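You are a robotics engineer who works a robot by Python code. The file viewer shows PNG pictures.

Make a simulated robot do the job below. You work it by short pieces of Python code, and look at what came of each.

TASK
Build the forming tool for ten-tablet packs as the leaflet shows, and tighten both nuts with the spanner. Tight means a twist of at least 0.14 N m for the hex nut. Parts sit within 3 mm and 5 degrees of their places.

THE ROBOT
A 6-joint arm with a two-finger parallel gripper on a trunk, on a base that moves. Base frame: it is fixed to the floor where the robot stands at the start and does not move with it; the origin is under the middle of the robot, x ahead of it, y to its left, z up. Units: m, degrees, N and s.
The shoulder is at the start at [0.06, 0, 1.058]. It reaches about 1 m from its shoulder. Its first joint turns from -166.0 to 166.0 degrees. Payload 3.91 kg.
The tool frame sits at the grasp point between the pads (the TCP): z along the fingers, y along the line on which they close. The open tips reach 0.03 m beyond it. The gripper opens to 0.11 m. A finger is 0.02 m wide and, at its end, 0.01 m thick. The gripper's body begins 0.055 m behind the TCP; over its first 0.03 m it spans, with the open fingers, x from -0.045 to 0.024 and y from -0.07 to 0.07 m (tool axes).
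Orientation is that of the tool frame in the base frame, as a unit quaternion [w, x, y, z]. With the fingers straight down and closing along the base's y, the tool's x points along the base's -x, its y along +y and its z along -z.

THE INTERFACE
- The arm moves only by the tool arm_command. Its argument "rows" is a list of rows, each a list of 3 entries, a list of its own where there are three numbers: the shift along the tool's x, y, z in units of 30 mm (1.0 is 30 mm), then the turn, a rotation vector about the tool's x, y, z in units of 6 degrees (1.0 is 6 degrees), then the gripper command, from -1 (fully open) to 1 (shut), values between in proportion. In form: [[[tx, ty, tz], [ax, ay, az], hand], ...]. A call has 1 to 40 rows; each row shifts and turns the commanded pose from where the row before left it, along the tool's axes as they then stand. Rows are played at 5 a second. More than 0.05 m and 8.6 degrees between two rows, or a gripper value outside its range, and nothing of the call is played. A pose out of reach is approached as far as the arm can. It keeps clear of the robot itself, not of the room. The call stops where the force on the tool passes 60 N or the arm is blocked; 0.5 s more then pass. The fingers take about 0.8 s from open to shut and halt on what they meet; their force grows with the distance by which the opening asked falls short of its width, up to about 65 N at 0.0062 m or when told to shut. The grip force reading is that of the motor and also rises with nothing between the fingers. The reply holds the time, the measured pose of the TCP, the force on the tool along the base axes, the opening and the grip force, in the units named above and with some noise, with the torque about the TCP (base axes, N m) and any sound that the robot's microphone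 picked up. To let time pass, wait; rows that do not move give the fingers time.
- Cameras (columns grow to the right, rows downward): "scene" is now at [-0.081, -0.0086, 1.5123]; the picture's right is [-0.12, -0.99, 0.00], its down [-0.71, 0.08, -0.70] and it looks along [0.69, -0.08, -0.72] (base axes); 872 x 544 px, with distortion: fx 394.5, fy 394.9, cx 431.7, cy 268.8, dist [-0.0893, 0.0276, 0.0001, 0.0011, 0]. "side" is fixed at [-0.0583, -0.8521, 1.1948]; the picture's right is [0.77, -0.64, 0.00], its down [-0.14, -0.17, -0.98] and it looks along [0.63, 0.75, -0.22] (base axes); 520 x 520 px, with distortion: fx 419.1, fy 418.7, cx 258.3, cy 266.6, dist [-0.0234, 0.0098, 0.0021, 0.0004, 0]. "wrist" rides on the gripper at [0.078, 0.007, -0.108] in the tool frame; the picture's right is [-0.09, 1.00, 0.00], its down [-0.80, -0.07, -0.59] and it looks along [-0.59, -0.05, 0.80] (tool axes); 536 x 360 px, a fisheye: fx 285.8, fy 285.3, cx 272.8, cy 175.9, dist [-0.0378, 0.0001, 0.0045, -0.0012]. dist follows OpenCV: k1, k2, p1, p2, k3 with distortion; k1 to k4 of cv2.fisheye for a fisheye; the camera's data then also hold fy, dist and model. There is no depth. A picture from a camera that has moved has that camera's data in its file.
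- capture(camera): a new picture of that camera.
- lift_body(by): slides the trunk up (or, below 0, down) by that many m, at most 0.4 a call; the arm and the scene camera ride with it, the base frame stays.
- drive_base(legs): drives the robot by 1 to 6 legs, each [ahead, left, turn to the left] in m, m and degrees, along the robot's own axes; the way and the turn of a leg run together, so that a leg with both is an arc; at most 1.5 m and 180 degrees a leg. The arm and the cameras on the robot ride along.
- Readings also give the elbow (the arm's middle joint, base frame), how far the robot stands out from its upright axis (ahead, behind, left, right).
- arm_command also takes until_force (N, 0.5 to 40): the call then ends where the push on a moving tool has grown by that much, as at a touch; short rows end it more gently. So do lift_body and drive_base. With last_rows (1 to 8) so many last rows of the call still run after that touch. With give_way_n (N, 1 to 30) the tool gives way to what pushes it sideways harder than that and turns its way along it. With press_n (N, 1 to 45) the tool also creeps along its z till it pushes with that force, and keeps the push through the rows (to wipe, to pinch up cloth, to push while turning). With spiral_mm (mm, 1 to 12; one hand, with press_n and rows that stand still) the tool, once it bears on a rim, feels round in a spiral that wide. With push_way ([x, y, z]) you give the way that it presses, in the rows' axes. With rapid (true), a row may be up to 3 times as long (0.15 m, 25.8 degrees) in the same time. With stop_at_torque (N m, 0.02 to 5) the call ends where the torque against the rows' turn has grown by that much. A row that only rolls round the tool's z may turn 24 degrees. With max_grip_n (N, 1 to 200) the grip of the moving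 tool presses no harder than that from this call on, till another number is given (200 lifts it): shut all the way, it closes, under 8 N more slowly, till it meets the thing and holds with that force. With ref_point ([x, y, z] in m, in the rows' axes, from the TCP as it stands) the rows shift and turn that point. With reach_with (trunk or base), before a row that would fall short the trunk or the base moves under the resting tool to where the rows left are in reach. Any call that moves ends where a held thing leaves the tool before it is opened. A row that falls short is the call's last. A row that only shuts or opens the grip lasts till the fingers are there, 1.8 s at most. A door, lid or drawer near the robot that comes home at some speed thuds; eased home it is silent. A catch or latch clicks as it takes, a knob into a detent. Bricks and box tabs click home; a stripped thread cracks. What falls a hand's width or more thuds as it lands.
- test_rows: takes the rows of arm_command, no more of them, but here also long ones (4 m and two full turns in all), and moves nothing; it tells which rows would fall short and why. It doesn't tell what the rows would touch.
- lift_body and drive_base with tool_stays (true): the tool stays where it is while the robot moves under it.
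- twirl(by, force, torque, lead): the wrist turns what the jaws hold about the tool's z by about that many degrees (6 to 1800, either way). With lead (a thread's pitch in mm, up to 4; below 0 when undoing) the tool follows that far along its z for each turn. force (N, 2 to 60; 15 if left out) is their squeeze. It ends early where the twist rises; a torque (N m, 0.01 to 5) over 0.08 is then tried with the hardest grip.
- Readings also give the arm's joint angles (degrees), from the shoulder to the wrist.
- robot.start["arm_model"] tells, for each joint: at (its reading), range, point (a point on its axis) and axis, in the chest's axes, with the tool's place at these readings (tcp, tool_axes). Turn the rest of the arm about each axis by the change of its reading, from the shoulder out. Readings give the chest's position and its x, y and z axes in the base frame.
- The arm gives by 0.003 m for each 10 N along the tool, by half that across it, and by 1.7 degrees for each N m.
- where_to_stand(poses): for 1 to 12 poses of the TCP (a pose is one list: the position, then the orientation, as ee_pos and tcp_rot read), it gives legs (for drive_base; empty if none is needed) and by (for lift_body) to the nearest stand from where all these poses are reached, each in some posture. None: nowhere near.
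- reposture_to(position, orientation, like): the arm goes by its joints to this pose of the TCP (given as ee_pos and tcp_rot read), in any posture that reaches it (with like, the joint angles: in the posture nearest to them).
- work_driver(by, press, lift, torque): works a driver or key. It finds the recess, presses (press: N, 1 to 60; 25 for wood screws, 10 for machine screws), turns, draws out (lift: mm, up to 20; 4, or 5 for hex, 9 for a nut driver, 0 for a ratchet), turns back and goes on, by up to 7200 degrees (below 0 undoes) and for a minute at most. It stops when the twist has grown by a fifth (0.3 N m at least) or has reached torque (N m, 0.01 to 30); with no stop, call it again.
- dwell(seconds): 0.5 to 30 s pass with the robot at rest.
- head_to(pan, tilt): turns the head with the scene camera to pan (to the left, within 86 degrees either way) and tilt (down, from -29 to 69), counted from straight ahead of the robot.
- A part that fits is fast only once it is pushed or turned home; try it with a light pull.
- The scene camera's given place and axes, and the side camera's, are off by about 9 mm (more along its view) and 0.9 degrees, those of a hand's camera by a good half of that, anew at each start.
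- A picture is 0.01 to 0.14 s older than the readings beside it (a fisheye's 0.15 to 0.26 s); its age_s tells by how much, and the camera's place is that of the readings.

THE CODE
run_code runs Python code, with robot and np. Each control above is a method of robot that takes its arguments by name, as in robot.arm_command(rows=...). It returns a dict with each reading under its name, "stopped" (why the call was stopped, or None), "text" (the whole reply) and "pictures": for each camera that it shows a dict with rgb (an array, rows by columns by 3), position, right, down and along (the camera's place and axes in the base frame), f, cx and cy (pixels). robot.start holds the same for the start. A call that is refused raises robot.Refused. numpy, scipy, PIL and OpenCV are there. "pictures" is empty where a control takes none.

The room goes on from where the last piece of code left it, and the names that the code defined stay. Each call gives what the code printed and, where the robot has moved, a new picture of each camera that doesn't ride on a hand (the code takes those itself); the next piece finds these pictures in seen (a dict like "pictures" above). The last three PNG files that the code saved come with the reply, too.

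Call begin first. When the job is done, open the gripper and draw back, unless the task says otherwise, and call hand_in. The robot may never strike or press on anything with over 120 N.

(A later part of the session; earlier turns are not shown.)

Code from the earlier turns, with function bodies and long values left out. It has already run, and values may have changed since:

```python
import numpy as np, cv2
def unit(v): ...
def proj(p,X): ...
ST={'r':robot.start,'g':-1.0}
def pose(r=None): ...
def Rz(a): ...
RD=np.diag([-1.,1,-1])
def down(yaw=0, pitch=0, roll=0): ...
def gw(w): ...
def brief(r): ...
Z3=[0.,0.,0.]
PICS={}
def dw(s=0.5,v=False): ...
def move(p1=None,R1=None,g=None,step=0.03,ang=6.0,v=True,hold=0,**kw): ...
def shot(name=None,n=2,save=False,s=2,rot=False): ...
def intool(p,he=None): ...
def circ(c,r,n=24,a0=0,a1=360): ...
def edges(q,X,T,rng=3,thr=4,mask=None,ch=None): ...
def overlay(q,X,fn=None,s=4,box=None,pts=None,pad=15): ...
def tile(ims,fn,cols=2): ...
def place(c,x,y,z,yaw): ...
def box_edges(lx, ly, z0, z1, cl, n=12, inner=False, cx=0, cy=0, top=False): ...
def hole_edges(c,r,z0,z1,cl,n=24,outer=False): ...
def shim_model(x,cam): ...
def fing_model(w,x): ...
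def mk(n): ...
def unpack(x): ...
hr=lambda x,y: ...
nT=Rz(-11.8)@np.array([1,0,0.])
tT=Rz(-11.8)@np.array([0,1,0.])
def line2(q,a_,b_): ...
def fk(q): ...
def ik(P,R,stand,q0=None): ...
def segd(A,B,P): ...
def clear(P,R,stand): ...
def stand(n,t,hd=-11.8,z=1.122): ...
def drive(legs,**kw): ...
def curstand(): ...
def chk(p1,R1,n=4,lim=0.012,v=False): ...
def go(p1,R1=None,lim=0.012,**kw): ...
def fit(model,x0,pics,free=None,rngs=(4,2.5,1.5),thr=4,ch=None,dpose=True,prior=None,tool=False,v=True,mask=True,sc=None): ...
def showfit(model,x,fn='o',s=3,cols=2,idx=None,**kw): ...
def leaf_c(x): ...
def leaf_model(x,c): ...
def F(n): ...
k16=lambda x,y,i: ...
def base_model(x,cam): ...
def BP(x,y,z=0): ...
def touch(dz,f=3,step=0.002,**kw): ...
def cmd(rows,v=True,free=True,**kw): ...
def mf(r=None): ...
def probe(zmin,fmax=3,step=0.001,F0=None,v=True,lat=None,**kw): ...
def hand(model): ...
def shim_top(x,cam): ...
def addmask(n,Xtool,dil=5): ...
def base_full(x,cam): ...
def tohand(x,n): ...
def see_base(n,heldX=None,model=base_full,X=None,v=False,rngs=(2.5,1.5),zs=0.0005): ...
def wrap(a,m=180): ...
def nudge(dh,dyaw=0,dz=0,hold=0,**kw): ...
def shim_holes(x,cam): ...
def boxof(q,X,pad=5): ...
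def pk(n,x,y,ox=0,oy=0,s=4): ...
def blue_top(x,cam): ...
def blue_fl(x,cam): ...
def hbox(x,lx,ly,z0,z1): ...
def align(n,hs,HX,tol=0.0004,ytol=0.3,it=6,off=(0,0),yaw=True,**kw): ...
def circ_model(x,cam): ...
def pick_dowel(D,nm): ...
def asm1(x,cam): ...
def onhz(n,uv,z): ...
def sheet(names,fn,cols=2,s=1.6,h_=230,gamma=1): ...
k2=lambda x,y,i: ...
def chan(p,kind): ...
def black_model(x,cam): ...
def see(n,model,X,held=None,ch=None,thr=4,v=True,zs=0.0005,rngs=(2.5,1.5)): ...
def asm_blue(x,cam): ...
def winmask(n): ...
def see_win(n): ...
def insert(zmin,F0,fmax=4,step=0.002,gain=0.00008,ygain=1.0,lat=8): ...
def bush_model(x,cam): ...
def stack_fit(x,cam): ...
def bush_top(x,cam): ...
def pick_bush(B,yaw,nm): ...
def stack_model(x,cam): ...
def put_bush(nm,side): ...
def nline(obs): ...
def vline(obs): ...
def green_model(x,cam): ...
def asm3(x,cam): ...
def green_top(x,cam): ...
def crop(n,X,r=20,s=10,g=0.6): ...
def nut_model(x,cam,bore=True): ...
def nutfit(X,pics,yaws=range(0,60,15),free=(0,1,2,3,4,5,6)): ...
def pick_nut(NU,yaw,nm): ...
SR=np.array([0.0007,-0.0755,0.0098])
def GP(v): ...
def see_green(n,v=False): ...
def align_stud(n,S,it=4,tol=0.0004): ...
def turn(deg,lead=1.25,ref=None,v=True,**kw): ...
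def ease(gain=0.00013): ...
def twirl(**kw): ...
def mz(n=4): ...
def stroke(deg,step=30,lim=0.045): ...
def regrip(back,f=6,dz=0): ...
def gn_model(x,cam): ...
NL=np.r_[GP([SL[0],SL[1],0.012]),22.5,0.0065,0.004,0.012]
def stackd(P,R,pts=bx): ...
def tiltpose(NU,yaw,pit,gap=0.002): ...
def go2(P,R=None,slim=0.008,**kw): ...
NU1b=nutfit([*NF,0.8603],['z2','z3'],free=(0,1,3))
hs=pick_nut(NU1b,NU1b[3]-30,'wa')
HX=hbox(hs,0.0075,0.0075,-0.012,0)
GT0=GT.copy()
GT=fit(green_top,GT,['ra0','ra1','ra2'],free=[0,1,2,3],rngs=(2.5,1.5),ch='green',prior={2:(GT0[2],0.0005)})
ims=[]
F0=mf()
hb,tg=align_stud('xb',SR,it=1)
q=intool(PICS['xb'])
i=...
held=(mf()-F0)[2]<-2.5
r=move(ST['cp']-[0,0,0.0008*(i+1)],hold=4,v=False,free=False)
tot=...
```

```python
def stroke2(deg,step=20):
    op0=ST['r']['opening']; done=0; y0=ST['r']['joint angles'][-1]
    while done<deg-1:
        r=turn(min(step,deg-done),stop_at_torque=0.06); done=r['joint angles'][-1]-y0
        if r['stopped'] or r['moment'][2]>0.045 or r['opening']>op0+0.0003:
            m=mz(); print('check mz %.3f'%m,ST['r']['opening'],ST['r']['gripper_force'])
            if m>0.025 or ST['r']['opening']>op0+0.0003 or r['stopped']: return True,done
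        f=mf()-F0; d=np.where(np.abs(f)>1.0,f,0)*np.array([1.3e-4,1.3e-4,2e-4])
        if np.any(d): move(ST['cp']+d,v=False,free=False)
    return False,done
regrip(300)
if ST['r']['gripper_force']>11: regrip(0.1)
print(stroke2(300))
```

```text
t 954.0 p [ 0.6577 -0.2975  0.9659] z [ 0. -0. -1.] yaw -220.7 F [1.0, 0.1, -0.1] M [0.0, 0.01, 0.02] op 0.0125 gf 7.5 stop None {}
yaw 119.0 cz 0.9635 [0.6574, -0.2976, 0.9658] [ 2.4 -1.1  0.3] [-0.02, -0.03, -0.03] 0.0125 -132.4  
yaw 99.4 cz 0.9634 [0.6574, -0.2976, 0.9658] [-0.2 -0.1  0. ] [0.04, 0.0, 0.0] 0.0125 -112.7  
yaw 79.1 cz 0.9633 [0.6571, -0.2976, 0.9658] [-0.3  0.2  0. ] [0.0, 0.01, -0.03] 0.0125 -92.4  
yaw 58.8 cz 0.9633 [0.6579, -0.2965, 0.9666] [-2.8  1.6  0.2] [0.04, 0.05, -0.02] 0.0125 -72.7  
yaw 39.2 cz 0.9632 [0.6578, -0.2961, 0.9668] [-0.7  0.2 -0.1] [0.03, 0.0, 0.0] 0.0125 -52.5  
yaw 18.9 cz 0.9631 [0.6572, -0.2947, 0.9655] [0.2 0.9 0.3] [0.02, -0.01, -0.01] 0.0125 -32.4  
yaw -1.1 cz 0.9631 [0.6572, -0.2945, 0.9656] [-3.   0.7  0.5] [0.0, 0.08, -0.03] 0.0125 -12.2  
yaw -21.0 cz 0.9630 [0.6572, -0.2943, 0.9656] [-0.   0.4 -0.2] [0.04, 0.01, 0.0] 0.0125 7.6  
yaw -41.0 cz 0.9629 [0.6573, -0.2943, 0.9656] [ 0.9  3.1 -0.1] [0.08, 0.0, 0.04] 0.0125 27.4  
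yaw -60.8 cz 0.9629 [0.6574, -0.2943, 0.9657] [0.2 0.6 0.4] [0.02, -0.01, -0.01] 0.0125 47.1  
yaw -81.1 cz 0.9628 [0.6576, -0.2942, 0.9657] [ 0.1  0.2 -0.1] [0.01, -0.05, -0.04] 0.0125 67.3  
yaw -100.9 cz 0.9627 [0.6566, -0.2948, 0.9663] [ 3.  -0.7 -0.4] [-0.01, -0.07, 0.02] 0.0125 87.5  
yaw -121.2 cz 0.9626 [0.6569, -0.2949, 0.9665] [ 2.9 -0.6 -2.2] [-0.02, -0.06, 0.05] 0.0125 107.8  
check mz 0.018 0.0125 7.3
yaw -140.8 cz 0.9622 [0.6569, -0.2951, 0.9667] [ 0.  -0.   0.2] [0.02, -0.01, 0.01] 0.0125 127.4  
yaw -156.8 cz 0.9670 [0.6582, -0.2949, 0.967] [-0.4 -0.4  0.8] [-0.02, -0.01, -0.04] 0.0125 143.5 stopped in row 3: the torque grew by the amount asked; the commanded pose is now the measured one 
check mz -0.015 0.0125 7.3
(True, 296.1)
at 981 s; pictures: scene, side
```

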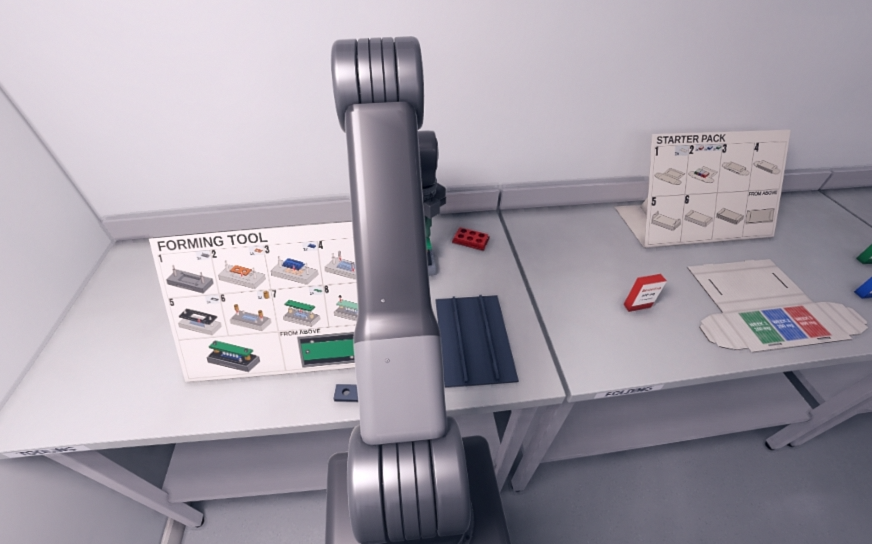

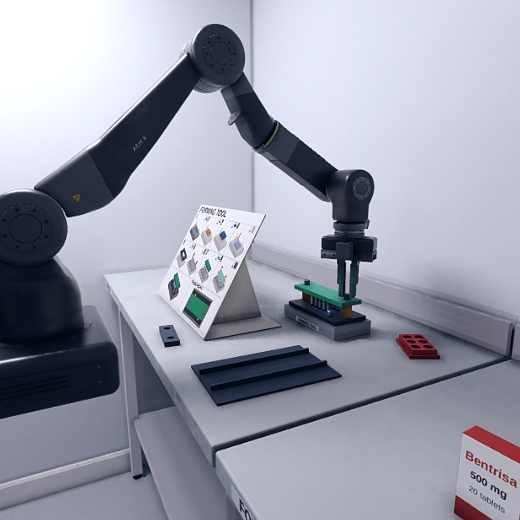

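```python
r=cmd([[Z3,Z3,gw(0.03)]]*4,max_grip_n=200)
print(brief(r))
import inspect
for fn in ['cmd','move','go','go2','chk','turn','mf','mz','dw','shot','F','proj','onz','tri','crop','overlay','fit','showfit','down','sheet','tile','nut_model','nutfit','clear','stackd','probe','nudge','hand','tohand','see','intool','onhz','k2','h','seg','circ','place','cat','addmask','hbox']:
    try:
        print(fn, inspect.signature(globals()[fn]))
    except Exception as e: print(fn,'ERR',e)
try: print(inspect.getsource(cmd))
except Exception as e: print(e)
print(ST.keys())
print(pose())
```

```text
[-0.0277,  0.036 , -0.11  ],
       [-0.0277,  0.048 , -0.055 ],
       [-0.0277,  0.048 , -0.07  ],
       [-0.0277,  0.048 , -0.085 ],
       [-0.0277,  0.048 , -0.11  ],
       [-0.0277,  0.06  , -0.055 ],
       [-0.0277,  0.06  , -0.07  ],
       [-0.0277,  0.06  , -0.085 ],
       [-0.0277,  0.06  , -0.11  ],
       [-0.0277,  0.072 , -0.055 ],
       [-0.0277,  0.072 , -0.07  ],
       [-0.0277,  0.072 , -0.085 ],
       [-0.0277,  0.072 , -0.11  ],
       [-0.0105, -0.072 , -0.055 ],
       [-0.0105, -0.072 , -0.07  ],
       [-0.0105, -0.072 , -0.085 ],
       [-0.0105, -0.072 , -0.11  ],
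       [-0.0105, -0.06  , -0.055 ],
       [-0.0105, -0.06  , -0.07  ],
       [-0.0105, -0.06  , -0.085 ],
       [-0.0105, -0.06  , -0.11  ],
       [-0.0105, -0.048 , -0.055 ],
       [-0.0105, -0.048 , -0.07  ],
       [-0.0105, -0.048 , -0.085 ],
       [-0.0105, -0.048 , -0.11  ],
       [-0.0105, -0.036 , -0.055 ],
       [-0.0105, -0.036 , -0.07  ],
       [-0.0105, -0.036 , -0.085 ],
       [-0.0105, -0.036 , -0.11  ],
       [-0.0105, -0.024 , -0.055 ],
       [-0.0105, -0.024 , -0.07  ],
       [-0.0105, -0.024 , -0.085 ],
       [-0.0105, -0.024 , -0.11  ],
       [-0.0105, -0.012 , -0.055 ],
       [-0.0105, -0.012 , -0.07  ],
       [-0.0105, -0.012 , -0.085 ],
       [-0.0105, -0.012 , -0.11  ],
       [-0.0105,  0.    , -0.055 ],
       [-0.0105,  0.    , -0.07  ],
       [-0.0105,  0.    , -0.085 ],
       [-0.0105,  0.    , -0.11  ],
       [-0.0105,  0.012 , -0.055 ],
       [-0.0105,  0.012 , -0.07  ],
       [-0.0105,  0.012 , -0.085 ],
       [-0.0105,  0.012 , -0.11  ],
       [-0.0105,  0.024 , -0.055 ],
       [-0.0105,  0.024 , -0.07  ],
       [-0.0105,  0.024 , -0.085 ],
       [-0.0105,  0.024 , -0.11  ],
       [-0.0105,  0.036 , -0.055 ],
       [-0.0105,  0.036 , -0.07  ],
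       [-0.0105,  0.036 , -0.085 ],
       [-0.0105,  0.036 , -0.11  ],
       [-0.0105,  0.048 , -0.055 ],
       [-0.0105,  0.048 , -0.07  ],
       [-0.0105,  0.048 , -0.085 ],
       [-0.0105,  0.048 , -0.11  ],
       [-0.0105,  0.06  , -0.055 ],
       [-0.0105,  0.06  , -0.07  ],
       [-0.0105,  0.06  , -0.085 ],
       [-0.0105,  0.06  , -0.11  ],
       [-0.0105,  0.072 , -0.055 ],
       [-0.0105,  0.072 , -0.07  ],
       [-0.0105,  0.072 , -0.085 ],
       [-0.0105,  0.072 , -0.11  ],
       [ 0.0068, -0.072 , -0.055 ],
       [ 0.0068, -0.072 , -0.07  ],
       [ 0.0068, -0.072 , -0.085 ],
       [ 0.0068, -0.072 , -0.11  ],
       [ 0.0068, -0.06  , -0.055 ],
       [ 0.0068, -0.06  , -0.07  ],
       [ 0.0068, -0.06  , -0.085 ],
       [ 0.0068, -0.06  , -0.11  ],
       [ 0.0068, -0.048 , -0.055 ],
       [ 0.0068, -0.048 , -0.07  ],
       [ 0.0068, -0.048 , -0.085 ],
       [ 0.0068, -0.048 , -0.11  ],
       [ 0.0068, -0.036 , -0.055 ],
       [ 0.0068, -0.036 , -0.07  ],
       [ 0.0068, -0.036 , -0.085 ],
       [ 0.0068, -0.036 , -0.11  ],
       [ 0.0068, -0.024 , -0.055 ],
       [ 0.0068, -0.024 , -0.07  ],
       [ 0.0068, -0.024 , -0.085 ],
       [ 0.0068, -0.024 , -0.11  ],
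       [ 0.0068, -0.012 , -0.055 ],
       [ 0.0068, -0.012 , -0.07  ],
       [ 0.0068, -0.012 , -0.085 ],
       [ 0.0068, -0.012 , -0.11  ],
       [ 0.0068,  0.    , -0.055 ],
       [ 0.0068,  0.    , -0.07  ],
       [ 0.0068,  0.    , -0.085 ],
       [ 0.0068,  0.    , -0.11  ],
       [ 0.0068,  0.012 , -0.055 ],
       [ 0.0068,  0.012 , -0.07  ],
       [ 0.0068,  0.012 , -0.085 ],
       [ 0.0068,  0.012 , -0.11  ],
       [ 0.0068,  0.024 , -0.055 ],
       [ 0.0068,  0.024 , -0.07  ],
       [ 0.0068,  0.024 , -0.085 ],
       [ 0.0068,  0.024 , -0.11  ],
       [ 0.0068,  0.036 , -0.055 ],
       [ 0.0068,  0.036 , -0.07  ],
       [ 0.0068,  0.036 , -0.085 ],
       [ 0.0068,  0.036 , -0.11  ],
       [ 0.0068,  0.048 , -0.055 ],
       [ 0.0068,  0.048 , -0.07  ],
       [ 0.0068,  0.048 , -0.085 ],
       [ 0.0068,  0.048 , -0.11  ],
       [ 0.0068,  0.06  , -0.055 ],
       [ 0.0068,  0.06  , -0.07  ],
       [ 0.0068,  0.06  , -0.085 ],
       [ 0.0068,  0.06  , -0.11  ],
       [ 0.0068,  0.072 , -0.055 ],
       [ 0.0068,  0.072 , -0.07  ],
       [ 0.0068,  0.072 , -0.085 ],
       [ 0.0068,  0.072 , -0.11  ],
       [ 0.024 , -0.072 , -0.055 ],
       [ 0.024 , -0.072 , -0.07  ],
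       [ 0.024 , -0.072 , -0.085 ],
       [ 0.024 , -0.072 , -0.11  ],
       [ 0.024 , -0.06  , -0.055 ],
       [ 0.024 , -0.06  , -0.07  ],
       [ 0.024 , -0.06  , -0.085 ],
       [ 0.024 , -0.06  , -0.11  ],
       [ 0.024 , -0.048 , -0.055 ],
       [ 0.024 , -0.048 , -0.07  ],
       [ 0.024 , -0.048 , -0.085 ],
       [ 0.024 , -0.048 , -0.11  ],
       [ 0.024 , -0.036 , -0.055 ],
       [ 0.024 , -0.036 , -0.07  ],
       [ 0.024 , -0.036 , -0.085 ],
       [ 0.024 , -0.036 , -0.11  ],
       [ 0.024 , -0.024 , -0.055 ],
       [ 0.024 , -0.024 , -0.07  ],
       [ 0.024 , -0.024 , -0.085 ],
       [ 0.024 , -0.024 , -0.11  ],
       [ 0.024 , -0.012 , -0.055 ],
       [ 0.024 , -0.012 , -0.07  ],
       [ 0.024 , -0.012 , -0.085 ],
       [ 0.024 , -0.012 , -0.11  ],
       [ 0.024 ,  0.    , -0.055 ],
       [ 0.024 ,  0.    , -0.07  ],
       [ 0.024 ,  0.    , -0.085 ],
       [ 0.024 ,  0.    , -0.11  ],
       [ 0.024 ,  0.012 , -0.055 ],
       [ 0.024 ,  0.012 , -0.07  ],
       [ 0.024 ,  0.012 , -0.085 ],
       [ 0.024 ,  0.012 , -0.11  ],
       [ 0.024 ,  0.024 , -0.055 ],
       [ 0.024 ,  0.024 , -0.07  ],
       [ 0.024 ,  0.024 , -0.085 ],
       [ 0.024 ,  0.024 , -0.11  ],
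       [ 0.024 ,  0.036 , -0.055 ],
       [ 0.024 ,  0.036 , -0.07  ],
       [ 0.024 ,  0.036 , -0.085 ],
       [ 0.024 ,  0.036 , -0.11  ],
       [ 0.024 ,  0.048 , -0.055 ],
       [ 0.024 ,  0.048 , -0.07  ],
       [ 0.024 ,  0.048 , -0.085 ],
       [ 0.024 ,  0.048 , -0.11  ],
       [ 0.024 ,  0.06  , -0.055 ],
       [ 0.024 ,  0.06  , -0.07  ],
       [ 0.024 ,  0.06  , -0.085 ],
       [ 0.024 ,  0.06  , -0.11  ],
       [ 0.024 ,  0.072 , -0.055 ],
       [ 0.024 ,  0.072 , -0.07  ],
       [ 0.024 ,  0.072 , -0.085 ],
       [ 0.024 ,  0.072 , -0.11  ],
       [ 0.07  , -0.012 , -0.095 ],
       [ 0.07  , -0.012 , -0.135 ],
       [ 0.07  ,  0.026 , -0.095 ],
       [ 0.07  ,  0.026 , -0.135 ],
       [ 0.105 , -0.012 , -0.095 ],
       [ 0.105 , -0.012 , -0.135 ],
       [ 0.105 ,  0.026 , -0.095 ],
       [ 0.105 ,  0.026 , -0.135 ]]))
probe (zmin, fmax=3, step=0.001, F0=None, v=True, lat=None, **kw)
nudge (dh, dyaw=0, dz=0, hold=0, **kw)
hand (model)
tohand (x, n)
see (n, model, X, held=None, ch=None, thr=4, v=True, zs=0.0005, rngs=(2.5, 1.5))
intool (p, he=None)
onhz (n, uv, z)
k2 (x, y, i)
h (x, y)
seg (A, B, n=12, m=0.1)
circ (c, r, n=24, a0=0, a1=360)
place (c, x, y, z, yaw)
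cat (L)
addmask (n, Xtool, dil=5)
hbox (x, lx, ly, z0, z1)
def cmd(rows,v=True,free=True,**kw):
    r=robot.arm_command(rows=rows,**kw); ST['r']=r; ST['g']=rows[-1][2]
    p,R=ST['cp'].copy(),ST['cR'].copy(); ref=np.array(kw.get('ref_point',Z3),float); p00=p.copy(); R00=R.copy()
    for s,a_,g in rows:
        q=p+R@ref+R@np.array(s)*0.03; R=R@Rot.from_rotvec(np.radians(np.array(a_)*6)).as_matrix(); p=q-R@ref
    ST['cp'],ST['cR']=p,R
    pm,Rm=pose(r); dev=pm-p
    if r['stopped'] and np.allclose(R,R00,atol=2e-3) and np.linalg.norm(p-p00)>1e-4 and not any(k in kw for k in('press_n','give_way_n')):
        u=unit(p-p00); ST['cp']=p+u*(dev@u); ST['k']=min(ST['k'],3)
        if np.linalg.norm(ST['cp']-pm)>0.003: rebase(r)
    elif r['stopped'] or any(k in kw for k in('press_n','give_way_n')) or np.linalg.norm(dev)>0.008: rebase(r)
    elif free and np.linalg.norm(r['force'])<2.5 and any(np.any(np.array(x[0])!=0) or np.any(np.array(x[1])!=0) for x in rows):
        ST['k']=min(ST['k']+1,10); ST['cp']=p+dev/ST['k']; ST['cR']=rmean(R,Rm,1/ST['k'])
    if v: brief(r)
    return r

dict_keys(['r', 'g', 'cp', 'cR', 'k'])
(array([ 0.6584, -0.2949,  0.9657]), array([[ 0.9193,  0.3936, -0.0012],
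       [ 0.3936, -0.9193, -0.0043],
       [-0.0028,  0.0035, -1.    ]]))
at 983 s; pictures: scene, side
```

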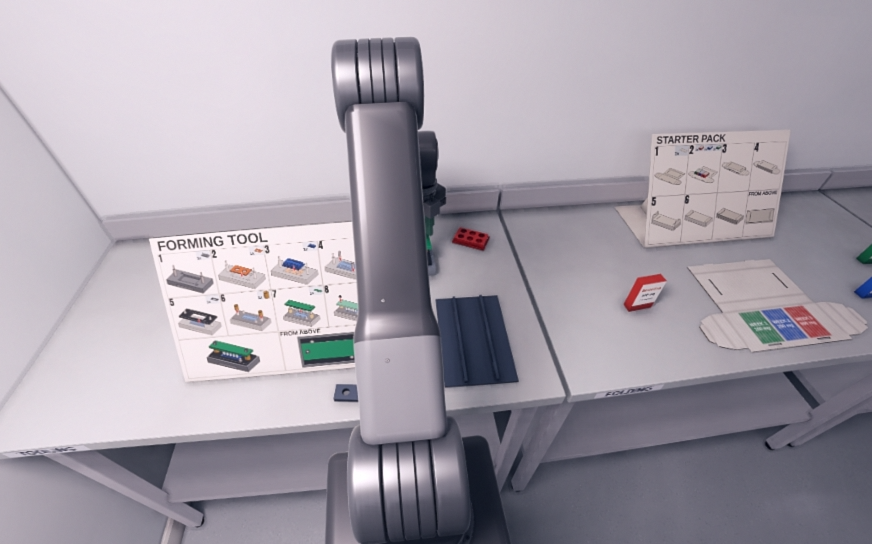

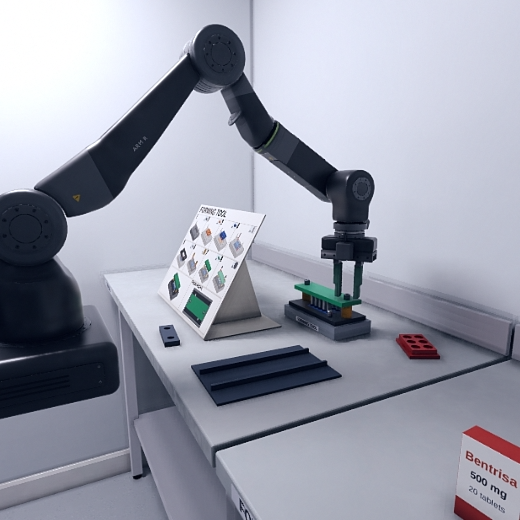

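```python
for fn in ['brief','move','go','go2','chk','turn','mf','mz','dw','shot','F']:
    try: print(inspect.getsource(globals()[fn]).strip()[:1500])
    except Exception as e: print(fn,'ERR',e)
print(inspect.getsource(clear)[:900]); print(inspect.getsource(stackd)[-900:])
print(RD, nT,tT, NL)
sheet(['j0','j1','b2','b6','b7','n5'],'a',gamma=0.8,h_=360,s=1.3)
```

```text
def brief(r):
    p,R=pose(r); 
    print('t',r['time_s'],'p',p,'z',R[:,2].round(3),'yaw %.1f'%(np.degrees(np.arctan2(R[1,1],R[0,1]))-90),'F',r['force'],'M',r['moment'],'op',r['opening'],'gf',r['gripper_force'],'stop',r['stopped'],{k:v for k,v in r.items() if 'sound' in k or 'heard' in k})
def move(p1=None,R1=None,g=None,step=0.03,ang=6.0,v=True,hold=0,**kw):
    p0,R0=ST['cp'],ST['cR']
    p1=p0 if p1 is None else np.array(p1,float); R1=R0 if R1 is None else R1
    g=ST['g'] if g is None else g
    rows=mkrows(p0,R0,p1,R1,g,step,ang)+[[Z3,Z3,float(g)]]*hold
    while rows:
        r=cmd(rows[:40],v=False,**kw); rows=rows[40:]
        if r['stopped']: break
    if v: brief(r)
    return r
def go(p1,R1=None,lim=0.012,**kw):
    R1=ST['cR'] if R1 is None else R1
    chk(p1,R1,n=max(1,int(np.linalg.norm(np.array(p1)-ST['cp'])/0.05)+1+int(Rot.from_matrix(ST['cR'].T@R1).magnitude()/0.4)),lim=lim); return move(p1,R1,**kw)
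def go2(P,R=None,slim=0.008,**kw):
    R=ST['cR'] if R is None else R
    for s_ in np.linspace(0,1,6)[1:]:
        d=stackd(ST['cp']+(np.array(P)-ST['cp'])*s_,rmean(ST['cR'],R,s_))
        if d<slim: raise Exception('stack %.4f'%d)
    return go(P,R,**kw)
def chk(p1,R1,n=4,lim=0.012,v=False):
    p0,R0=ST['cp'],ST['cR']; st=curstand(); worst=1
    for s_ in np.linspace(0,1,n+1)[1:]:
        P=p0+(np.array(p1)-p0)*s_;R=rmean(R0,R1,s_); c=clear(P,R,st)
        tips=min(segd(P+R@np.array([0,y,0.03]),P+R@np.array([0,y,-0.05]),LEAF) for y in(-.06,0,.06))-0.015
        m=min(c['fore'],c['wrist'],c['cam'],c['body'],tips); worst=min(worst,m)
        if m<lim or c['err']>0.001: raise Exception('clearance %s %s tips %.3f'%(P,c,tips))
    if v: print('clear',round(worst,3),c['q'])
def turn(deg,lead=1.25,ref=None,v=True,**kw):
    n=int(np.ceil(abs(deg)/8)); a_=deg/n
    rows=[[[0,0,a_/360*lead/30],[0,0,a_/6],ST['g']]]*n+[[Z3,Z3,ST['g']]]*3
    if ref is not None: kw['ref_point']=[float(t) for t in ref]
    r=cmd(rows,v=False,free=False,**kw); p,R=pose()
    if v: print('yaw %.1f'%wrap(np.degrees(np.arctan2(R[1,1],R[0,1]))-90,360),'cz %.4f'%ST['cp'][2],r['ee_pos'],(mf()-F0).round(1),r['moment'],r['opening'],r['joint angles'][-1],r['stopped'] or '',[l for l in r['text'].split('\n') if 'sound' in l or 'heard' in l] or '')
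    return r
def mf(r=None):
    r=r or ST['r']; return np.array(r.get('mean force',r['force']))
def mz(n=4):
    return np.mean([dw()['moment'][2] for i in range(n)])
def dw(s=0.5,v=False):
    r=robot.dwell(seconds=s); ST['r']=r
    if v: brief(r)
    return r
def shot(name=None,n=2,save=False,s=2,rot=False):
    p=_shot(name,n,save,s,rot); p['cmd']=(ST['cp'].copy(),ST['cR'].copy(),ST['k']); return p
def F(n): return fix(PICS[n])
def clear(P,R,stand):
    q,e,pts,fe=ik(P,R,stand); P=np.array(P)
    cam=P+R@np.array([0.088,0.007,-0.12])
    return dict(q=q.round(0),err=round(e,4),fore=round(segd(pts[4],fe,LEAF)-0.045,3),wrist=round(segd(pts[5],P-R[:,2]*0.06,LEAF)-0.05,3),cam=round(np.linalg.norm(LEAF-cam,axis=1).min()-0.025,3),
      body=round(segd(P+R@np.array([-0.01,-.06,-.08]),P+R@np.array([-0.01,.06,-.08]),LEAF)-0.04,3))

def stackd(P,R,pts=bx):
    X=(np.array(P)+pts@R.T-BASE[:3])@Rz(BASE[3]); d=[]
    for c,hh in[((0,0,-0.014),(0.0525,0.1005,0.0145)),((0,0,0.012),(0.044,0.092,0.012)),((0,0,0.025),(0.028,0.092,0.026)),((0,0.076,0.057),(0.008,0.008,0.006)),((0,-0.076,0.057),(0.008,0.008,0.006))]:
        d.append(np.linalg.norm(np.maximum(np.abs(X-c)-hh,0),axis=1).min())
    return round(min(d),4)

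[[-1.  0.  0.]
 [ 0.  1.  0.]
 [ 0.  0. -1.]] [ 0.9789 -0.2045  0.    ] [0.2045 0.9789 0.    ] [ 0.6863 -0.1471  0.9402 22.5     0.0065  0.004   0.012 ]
at 983 s; pictures: a.png
```

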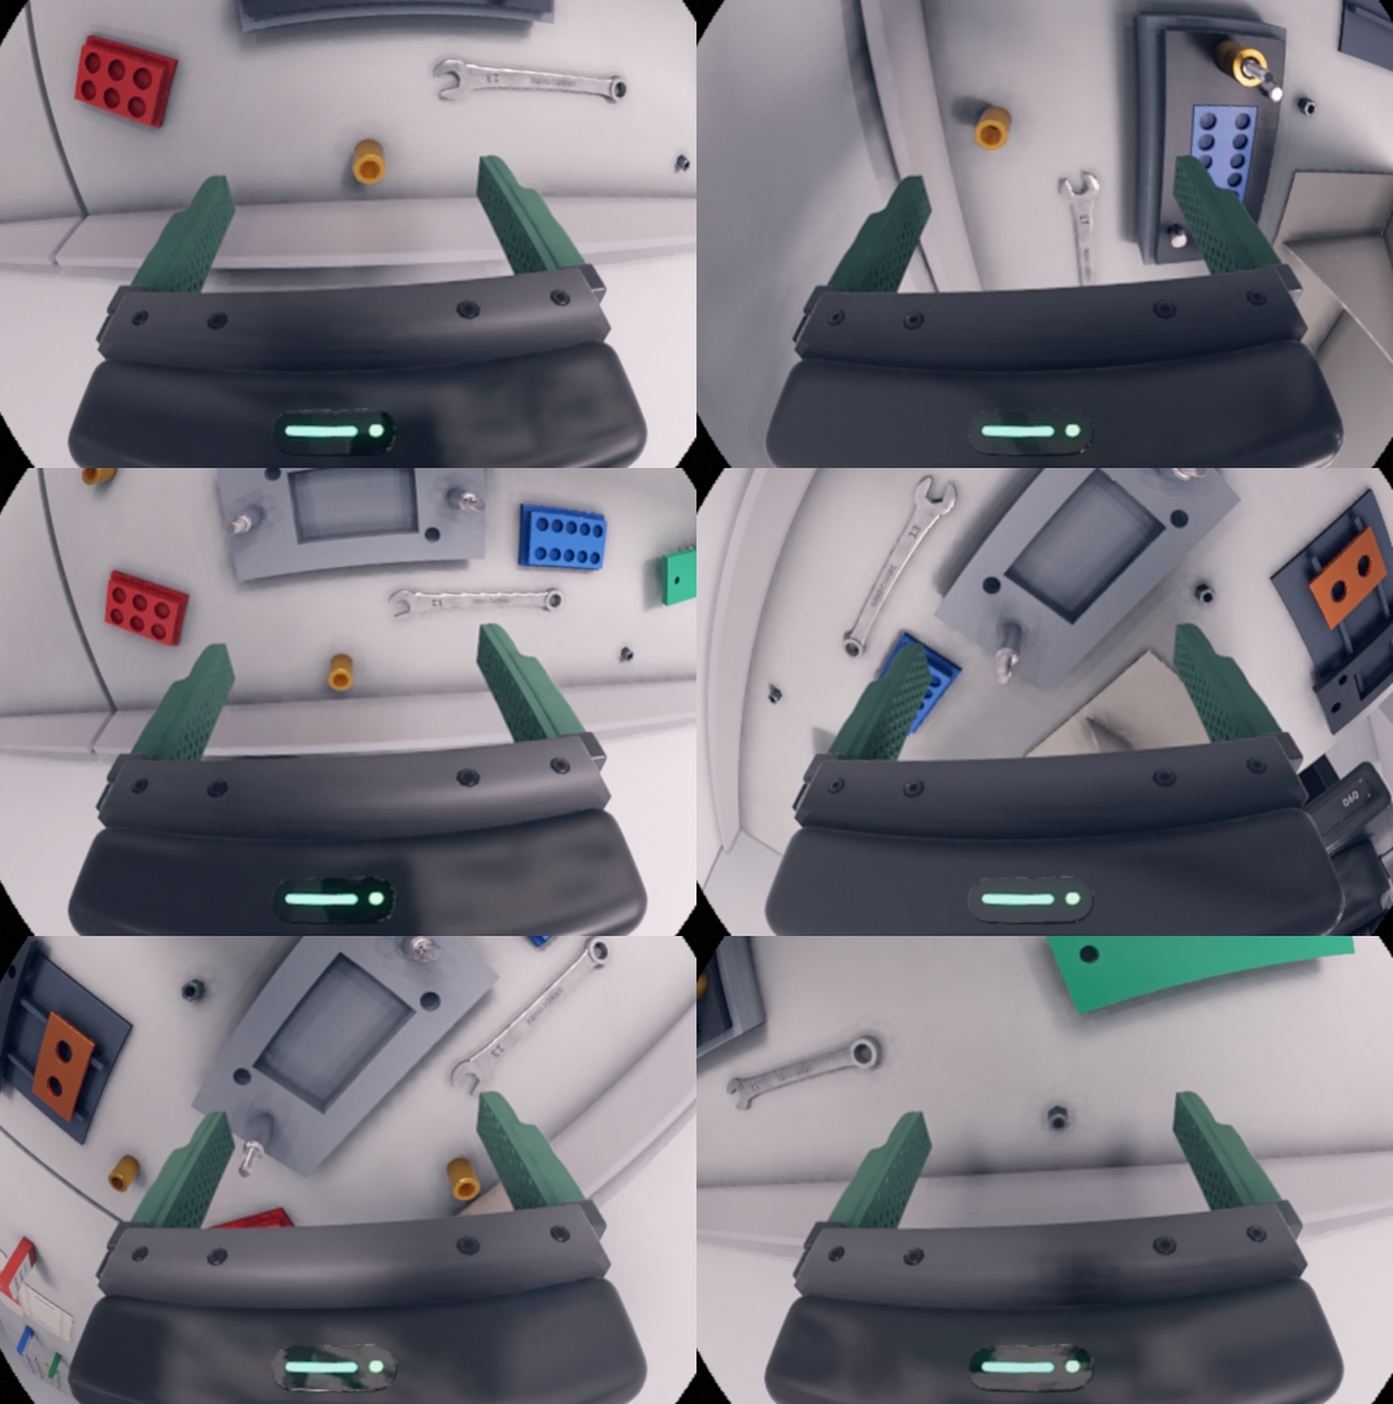

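```python
PR=GP(SR); print(PR)
go2(ST['cp']+[0,0,0.02],step=0.01)
move(g=gw(0.07),hold=2,v=False)
names=[]
for i,yw in enumerate([-157,-100,-40,20]):
    go2([PR[0],PR[1],0.987],down(yw),ang=8,hold=1)
    shot('R%d'%i); names.append('R%d'%i)
NR=nutfit([PR[0],PR[1],0.9405],names)
showfit(nut_model,NR,'o',s=8,pad=25)
sheet(names,'a',gamma=0.7)
```

```text
[ 0.6574 -0.2959  0.9383]
t 983.7 p [ 0.6585 -0.2938  0.986 ] z [-0.001 -0.004 -1.   ] yaw -156.8 F [-0.2, 0.4, -0.2] M [0.01, 0.01, 0.05] op 0.0298 gf 0.0 stop None {}
t 985.6 p [ 0.6571 -0.2963  0.986 ] z [-0.002 -0.002 -1.   ] yaw -156.8 F [0.4, 0.1, -0.3] M [0.0, 0.03, 0.0] op 0.0695 gf 0.0 stop None {}
t 988.5 p [ 0.6574 -0.2968  0.9856] z [ 0.     0.003 -1.   ] yaw -99.8 F [0.2, -0.4, -0.3] M [0.0, 0.01, -0.02] op 0.0695 gf 0.1 stop None {}
t 990.9 p [ 0.6563 -0.2972  0.9869] z [-0.001  0.003 -1.   ] yaw -39.7 F [-0.5, -0.2, 0.7] M [0.03, -0.02, 0.02] op 0.0695 gf 0.1 stop None {}
t 993.3 p [ 0.6565 -0.2977  0.987 ] z [ 0.006  0.003 -1.   ] yaw 20.1 F [-0.2, -0.8, 0.0] M [0.01, -0.03, 0.0] op 0.0695 gf 0.0 stop None {}
x [0.65697, -0.29567, 0.94177, -6.94925, 0.00642, 0.00406, 0.01188] 
sd [0.00025, 0.00029, 0.00056, 1.37023, 7e-05, 8e-05, 0.00037] rms px 0.39 n [32, 39, 42, 41]
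at 994 s; pictures: scene, side, o.png, a.png
```

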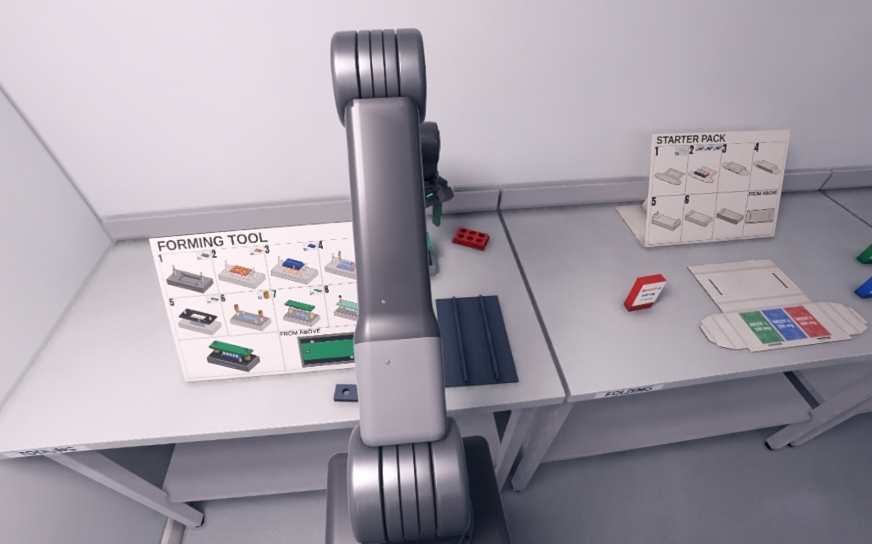

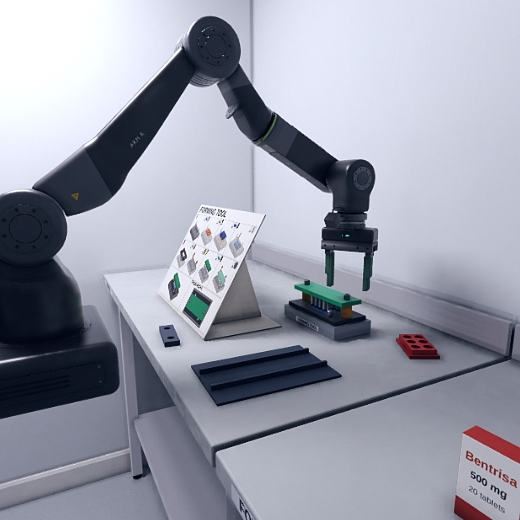

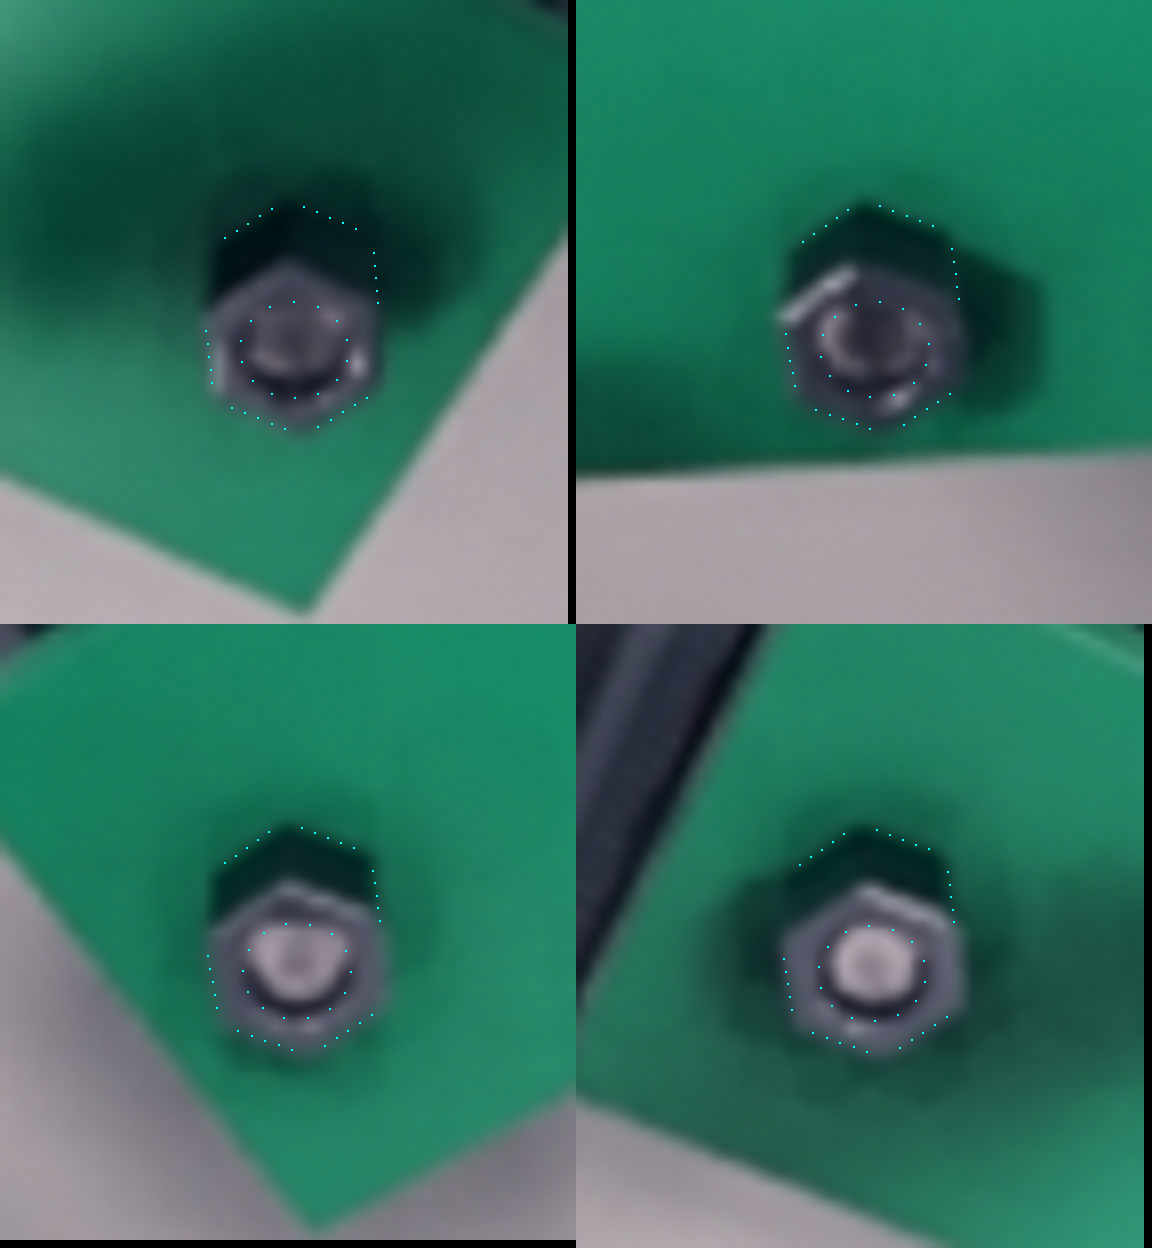

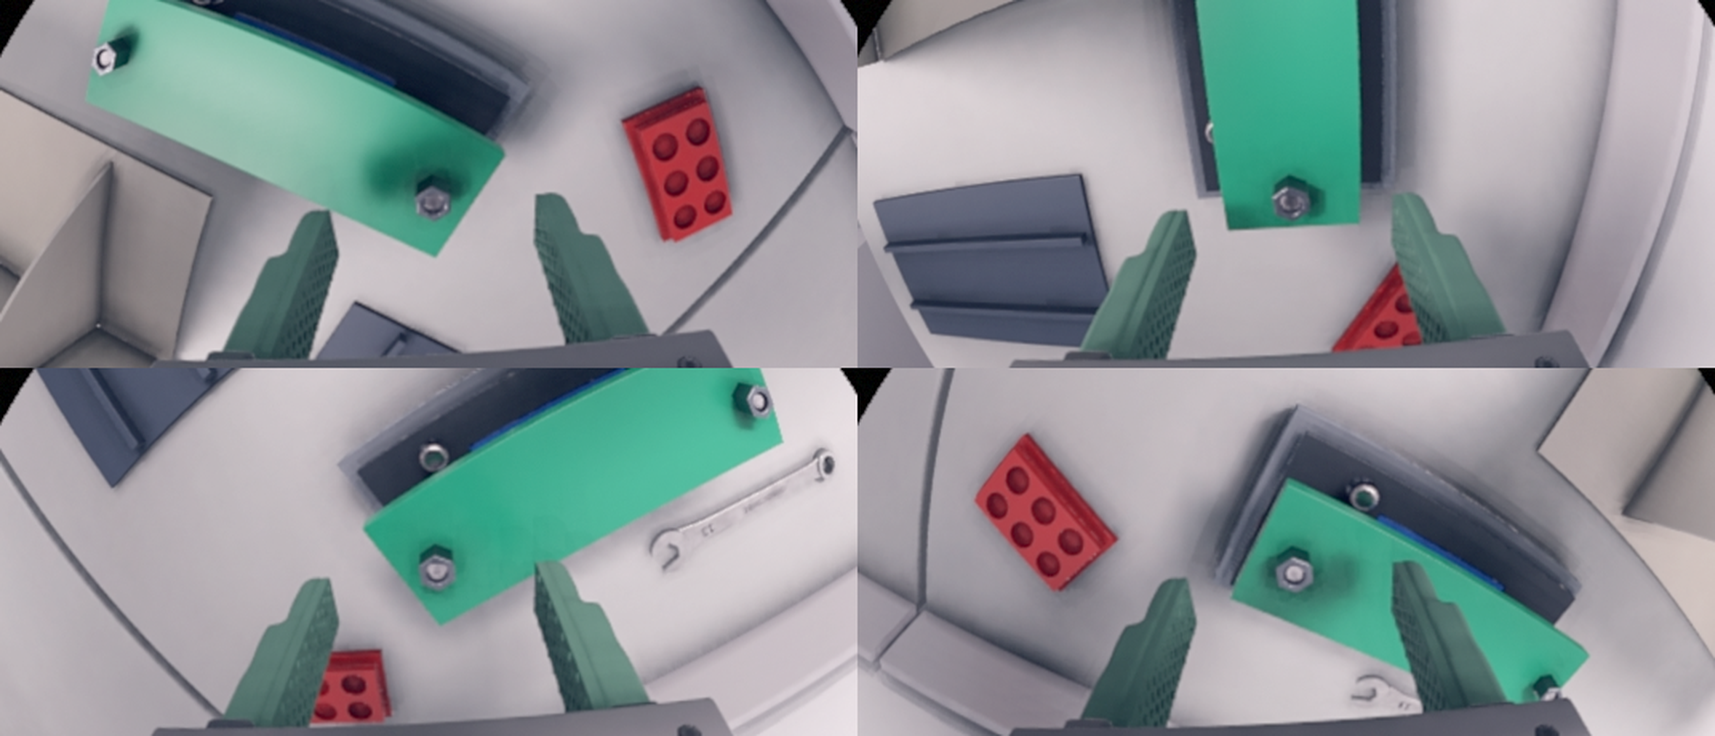

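```python
print(GT)
try:
    G2=fit(green_top,GT,names,free=[0,1,2,3],ch=None)
except Exception as e: print(e)
go2([PR[0],PR[1],1.02],down(40))
go2([0.78,-0.20,1.0],down(79))
SO=np.array([0.779,-0.212,0.85]); SG=np.array([0.807,-0.063,0.85]); us=unit(SG-SO)
for P,yw in [((SO+us*0.06),79),((SO+us*0.14),79),((SO+us*0.0),-11),((SO+us*0.15),-11),((SO+us*0.10),-101),((SO+us*0.02),-101)]:
    for z in(0.92,0.95):
        P2=np.array([P[0],P[1],z]); print(P2,yw,clear(P2,down(yw),curstand()),stackd(P2,down(yw)))
```

```text
[  0.671   -0.2217   0.9285 -10.9032   0.0278   0.0918]
x [0.67057, -0.22214, 0.92905, -10.92961, 0.02783, 0.09175] 
sd [0.00052, 0.00029, 0.00057, 0.06722, 0.0, 0.0] rms px 0.23 n [74, 40, 65, 57]
t 995.0 p [ 0.6566 -0.2963  1.0188] z [-0.001 -0.003 -1.   ] yaw 40.2 F [-0.6, -0.1, -0.2] M [-0.02, -0.01, -0.01] op 0.0695 gf 0.1 stop None {}
t 997.5 p [ 0.7795 -0.2001  1.0005] z [-0.006  0.001 -1.   ] yaw 78.9 F [0.0, 0.7, -0.1] M [0.01, 0.0, -0.03] op 0.0695 gf 0.0 stop None {}
[ 0.7901 -0.153   0.92  ] 79 {'q': array([-12.,  71.,   0.,  41.,  -0.,  68., -79.]), 'err': np.float64(0.0), 'fore': np.float64(0.05), 'wrist': np.float64(0.192), 'cam': np.float64(0.226), 'body': np.float64(0.151)} 0.0416
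[ 0.7901 -0.153   0.95  ] 79 {'q': array([-12.,  69.,   0.,  41.,  -0.,  70., -79.]), 'err': np.float64(0.0), 'fore': np.float64(0.069), 'wrist': np.float64(0.192), 'cam': np.float64(0.218), 'body': np.float64(0.149)} 0.0686
[ 0.8049 -0.0744  0.92  ] 79 {'q': array([-18.,  73.,   0.,  37.,  -0.,  70., -73.]), 'err': np.float64(0.0), 'fore': np.float64(0.041), 'wrist': np.float64(0.189), 'cam': np.float64(0.215), 'body': np.float64(0.172)} 0.0706
[ 0.8049 -0.0744  0.95  ] 79 {'q': array([-18.,  71.,   0.,  37.,  -0.,  72., -73.]), 'err': np.float64(0.0), 'fore': np.float64(0.06), 'wrist': np.float64(0.189), 'cam': np.float64(0.214), 'body': np.float64(0.159)} 0.0917
[ 0.779 -0.212  0.92 ] -11 {'q': array([-7., 71.,  0., 42.,  0., 67.,  6.]), 'err': np.float64(0.0), 'fore': np.float64(0.054), 'wrist': np.float64(0.194), 'cam': np.float64(0.143), 'body': np.float64(0.221)} 0.0694
[ 0.779 -0.212  0.95 ] -11 {'q': array([-7., 68.,  0., 42.,  0., 69.,  6.]), 'err': np.float64(0.0), 'fore': np.float64(0.073), 'wrist': np.float64(0.194), 'cam': np.float64(0.138), 'body': np.float64(0.218)} 0.0922
[ 0.8067 -0.0646  0.92  ] -11 {'q': array([-19.,  73.,   0.,  37.,   0.,  70.,  18.]), 'err': np.float64(0.0), 'fore': np.float64(0.04), 'wrist': np.float64(0.189), 'cam': np.float64(0.145), 'body': np.float64(0.222)} 0.0704
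[ 0.8067 -0.0646  0.95  ] -11 {'q': array([-19.,  71.,   0.,  37.,   0.,  73.,  18.]), 'err': np.float64(0.0), 'fore': np.float64(0.059), 'wrist': np.float64(0.189), 'cam': np.float64(0.133), 'body': np.float64(0.22)} 0.093
[ 0.7975 -0.1137  0.92  ] -101 {'q': array([-15.,  72.,   0.,  40.,  -0.,  68., 104.]), 'err': np.float64(0.0), 'fore': np.float64(0.046), 'wrist': np.float64(0.19), 'cam': np.float64(0.232), 'body': np.float64(0.153)} 0.0415
[ 0.7975 -0.1137  0.95  ] -101 {'q': array([-15.,  69.,   0.,  40.,  -0.,  71., 104.]), 'err': np.float64(0.0), 'fore': np.float64(0.065), 'wrist': np.float64(0.19), 'cam': np.float64(0.225), 'body': np.float64(0.151)} 0.0685
[ 0.7827 -0.1923  0.92  ] -101 {'q': array([-9., 71.,  0., 42., -0., 67., 98.]), 'err': np.float64(0.0), 'fore': np.float64(0.053), 'wrist': np.float64(0.193), 'cam': np.float64(0.235), 'body': np.float64(0.157)} 0.0418
[ 0.7827 -0.1923  0.95  ] -101 {'q': array([-9., 68.,  0., 42., -0., 69., 98.]), 'err': np.float64(0.0), 'fore': np.float64(0.072), 'wrist': np.float64(0.193), 'cam': np.float64(0.227), 'body': np.float64(0.154)} 0.0687
at 998 s; pictures: scene, side
```

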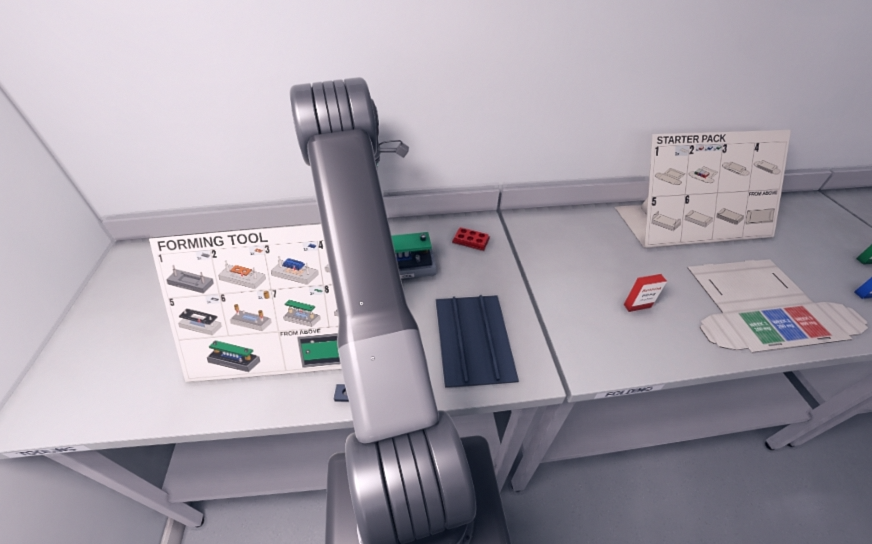

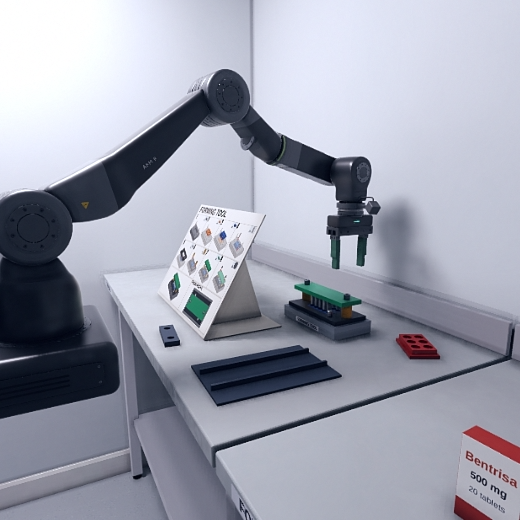

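```python
move(g=gw(0.036),hold=2,v=False)
names=[]
def at(s,z): P=SO+us*s; return np.array([P[0],P[1],z])
for i,(s,z,yw) in enumerate([(0.06,0.95,79),(0.045,0.905,79),(0.11,0.905,79),(0.17,0.905,79),(0.15,0.905,-11),(0.075,0.905,-11),(0.0,0.905,-11)]):
    go2(at(s,z),down(yw),ang=8,hold=1,v=False)
    shot('S%d'%i); names.append('S%d'%i)
brief(ST['r'])
sheet(names[:4],'a',gamma=1.2); sheet(names[4:],'b',gamma=1.2)
```

```text
t 1012.1 p [ 0.7779 -0.2113  0.9039] z [-0.    -0.002 -1.   ] yaw -10.9 F [0.5, 0.0, 0.2] M [-0.04, -0.01, 0.02] op 0.036 gf 0.0 stop None {}
at 1012 s; pictures: scene, side, a.png, b.png
```

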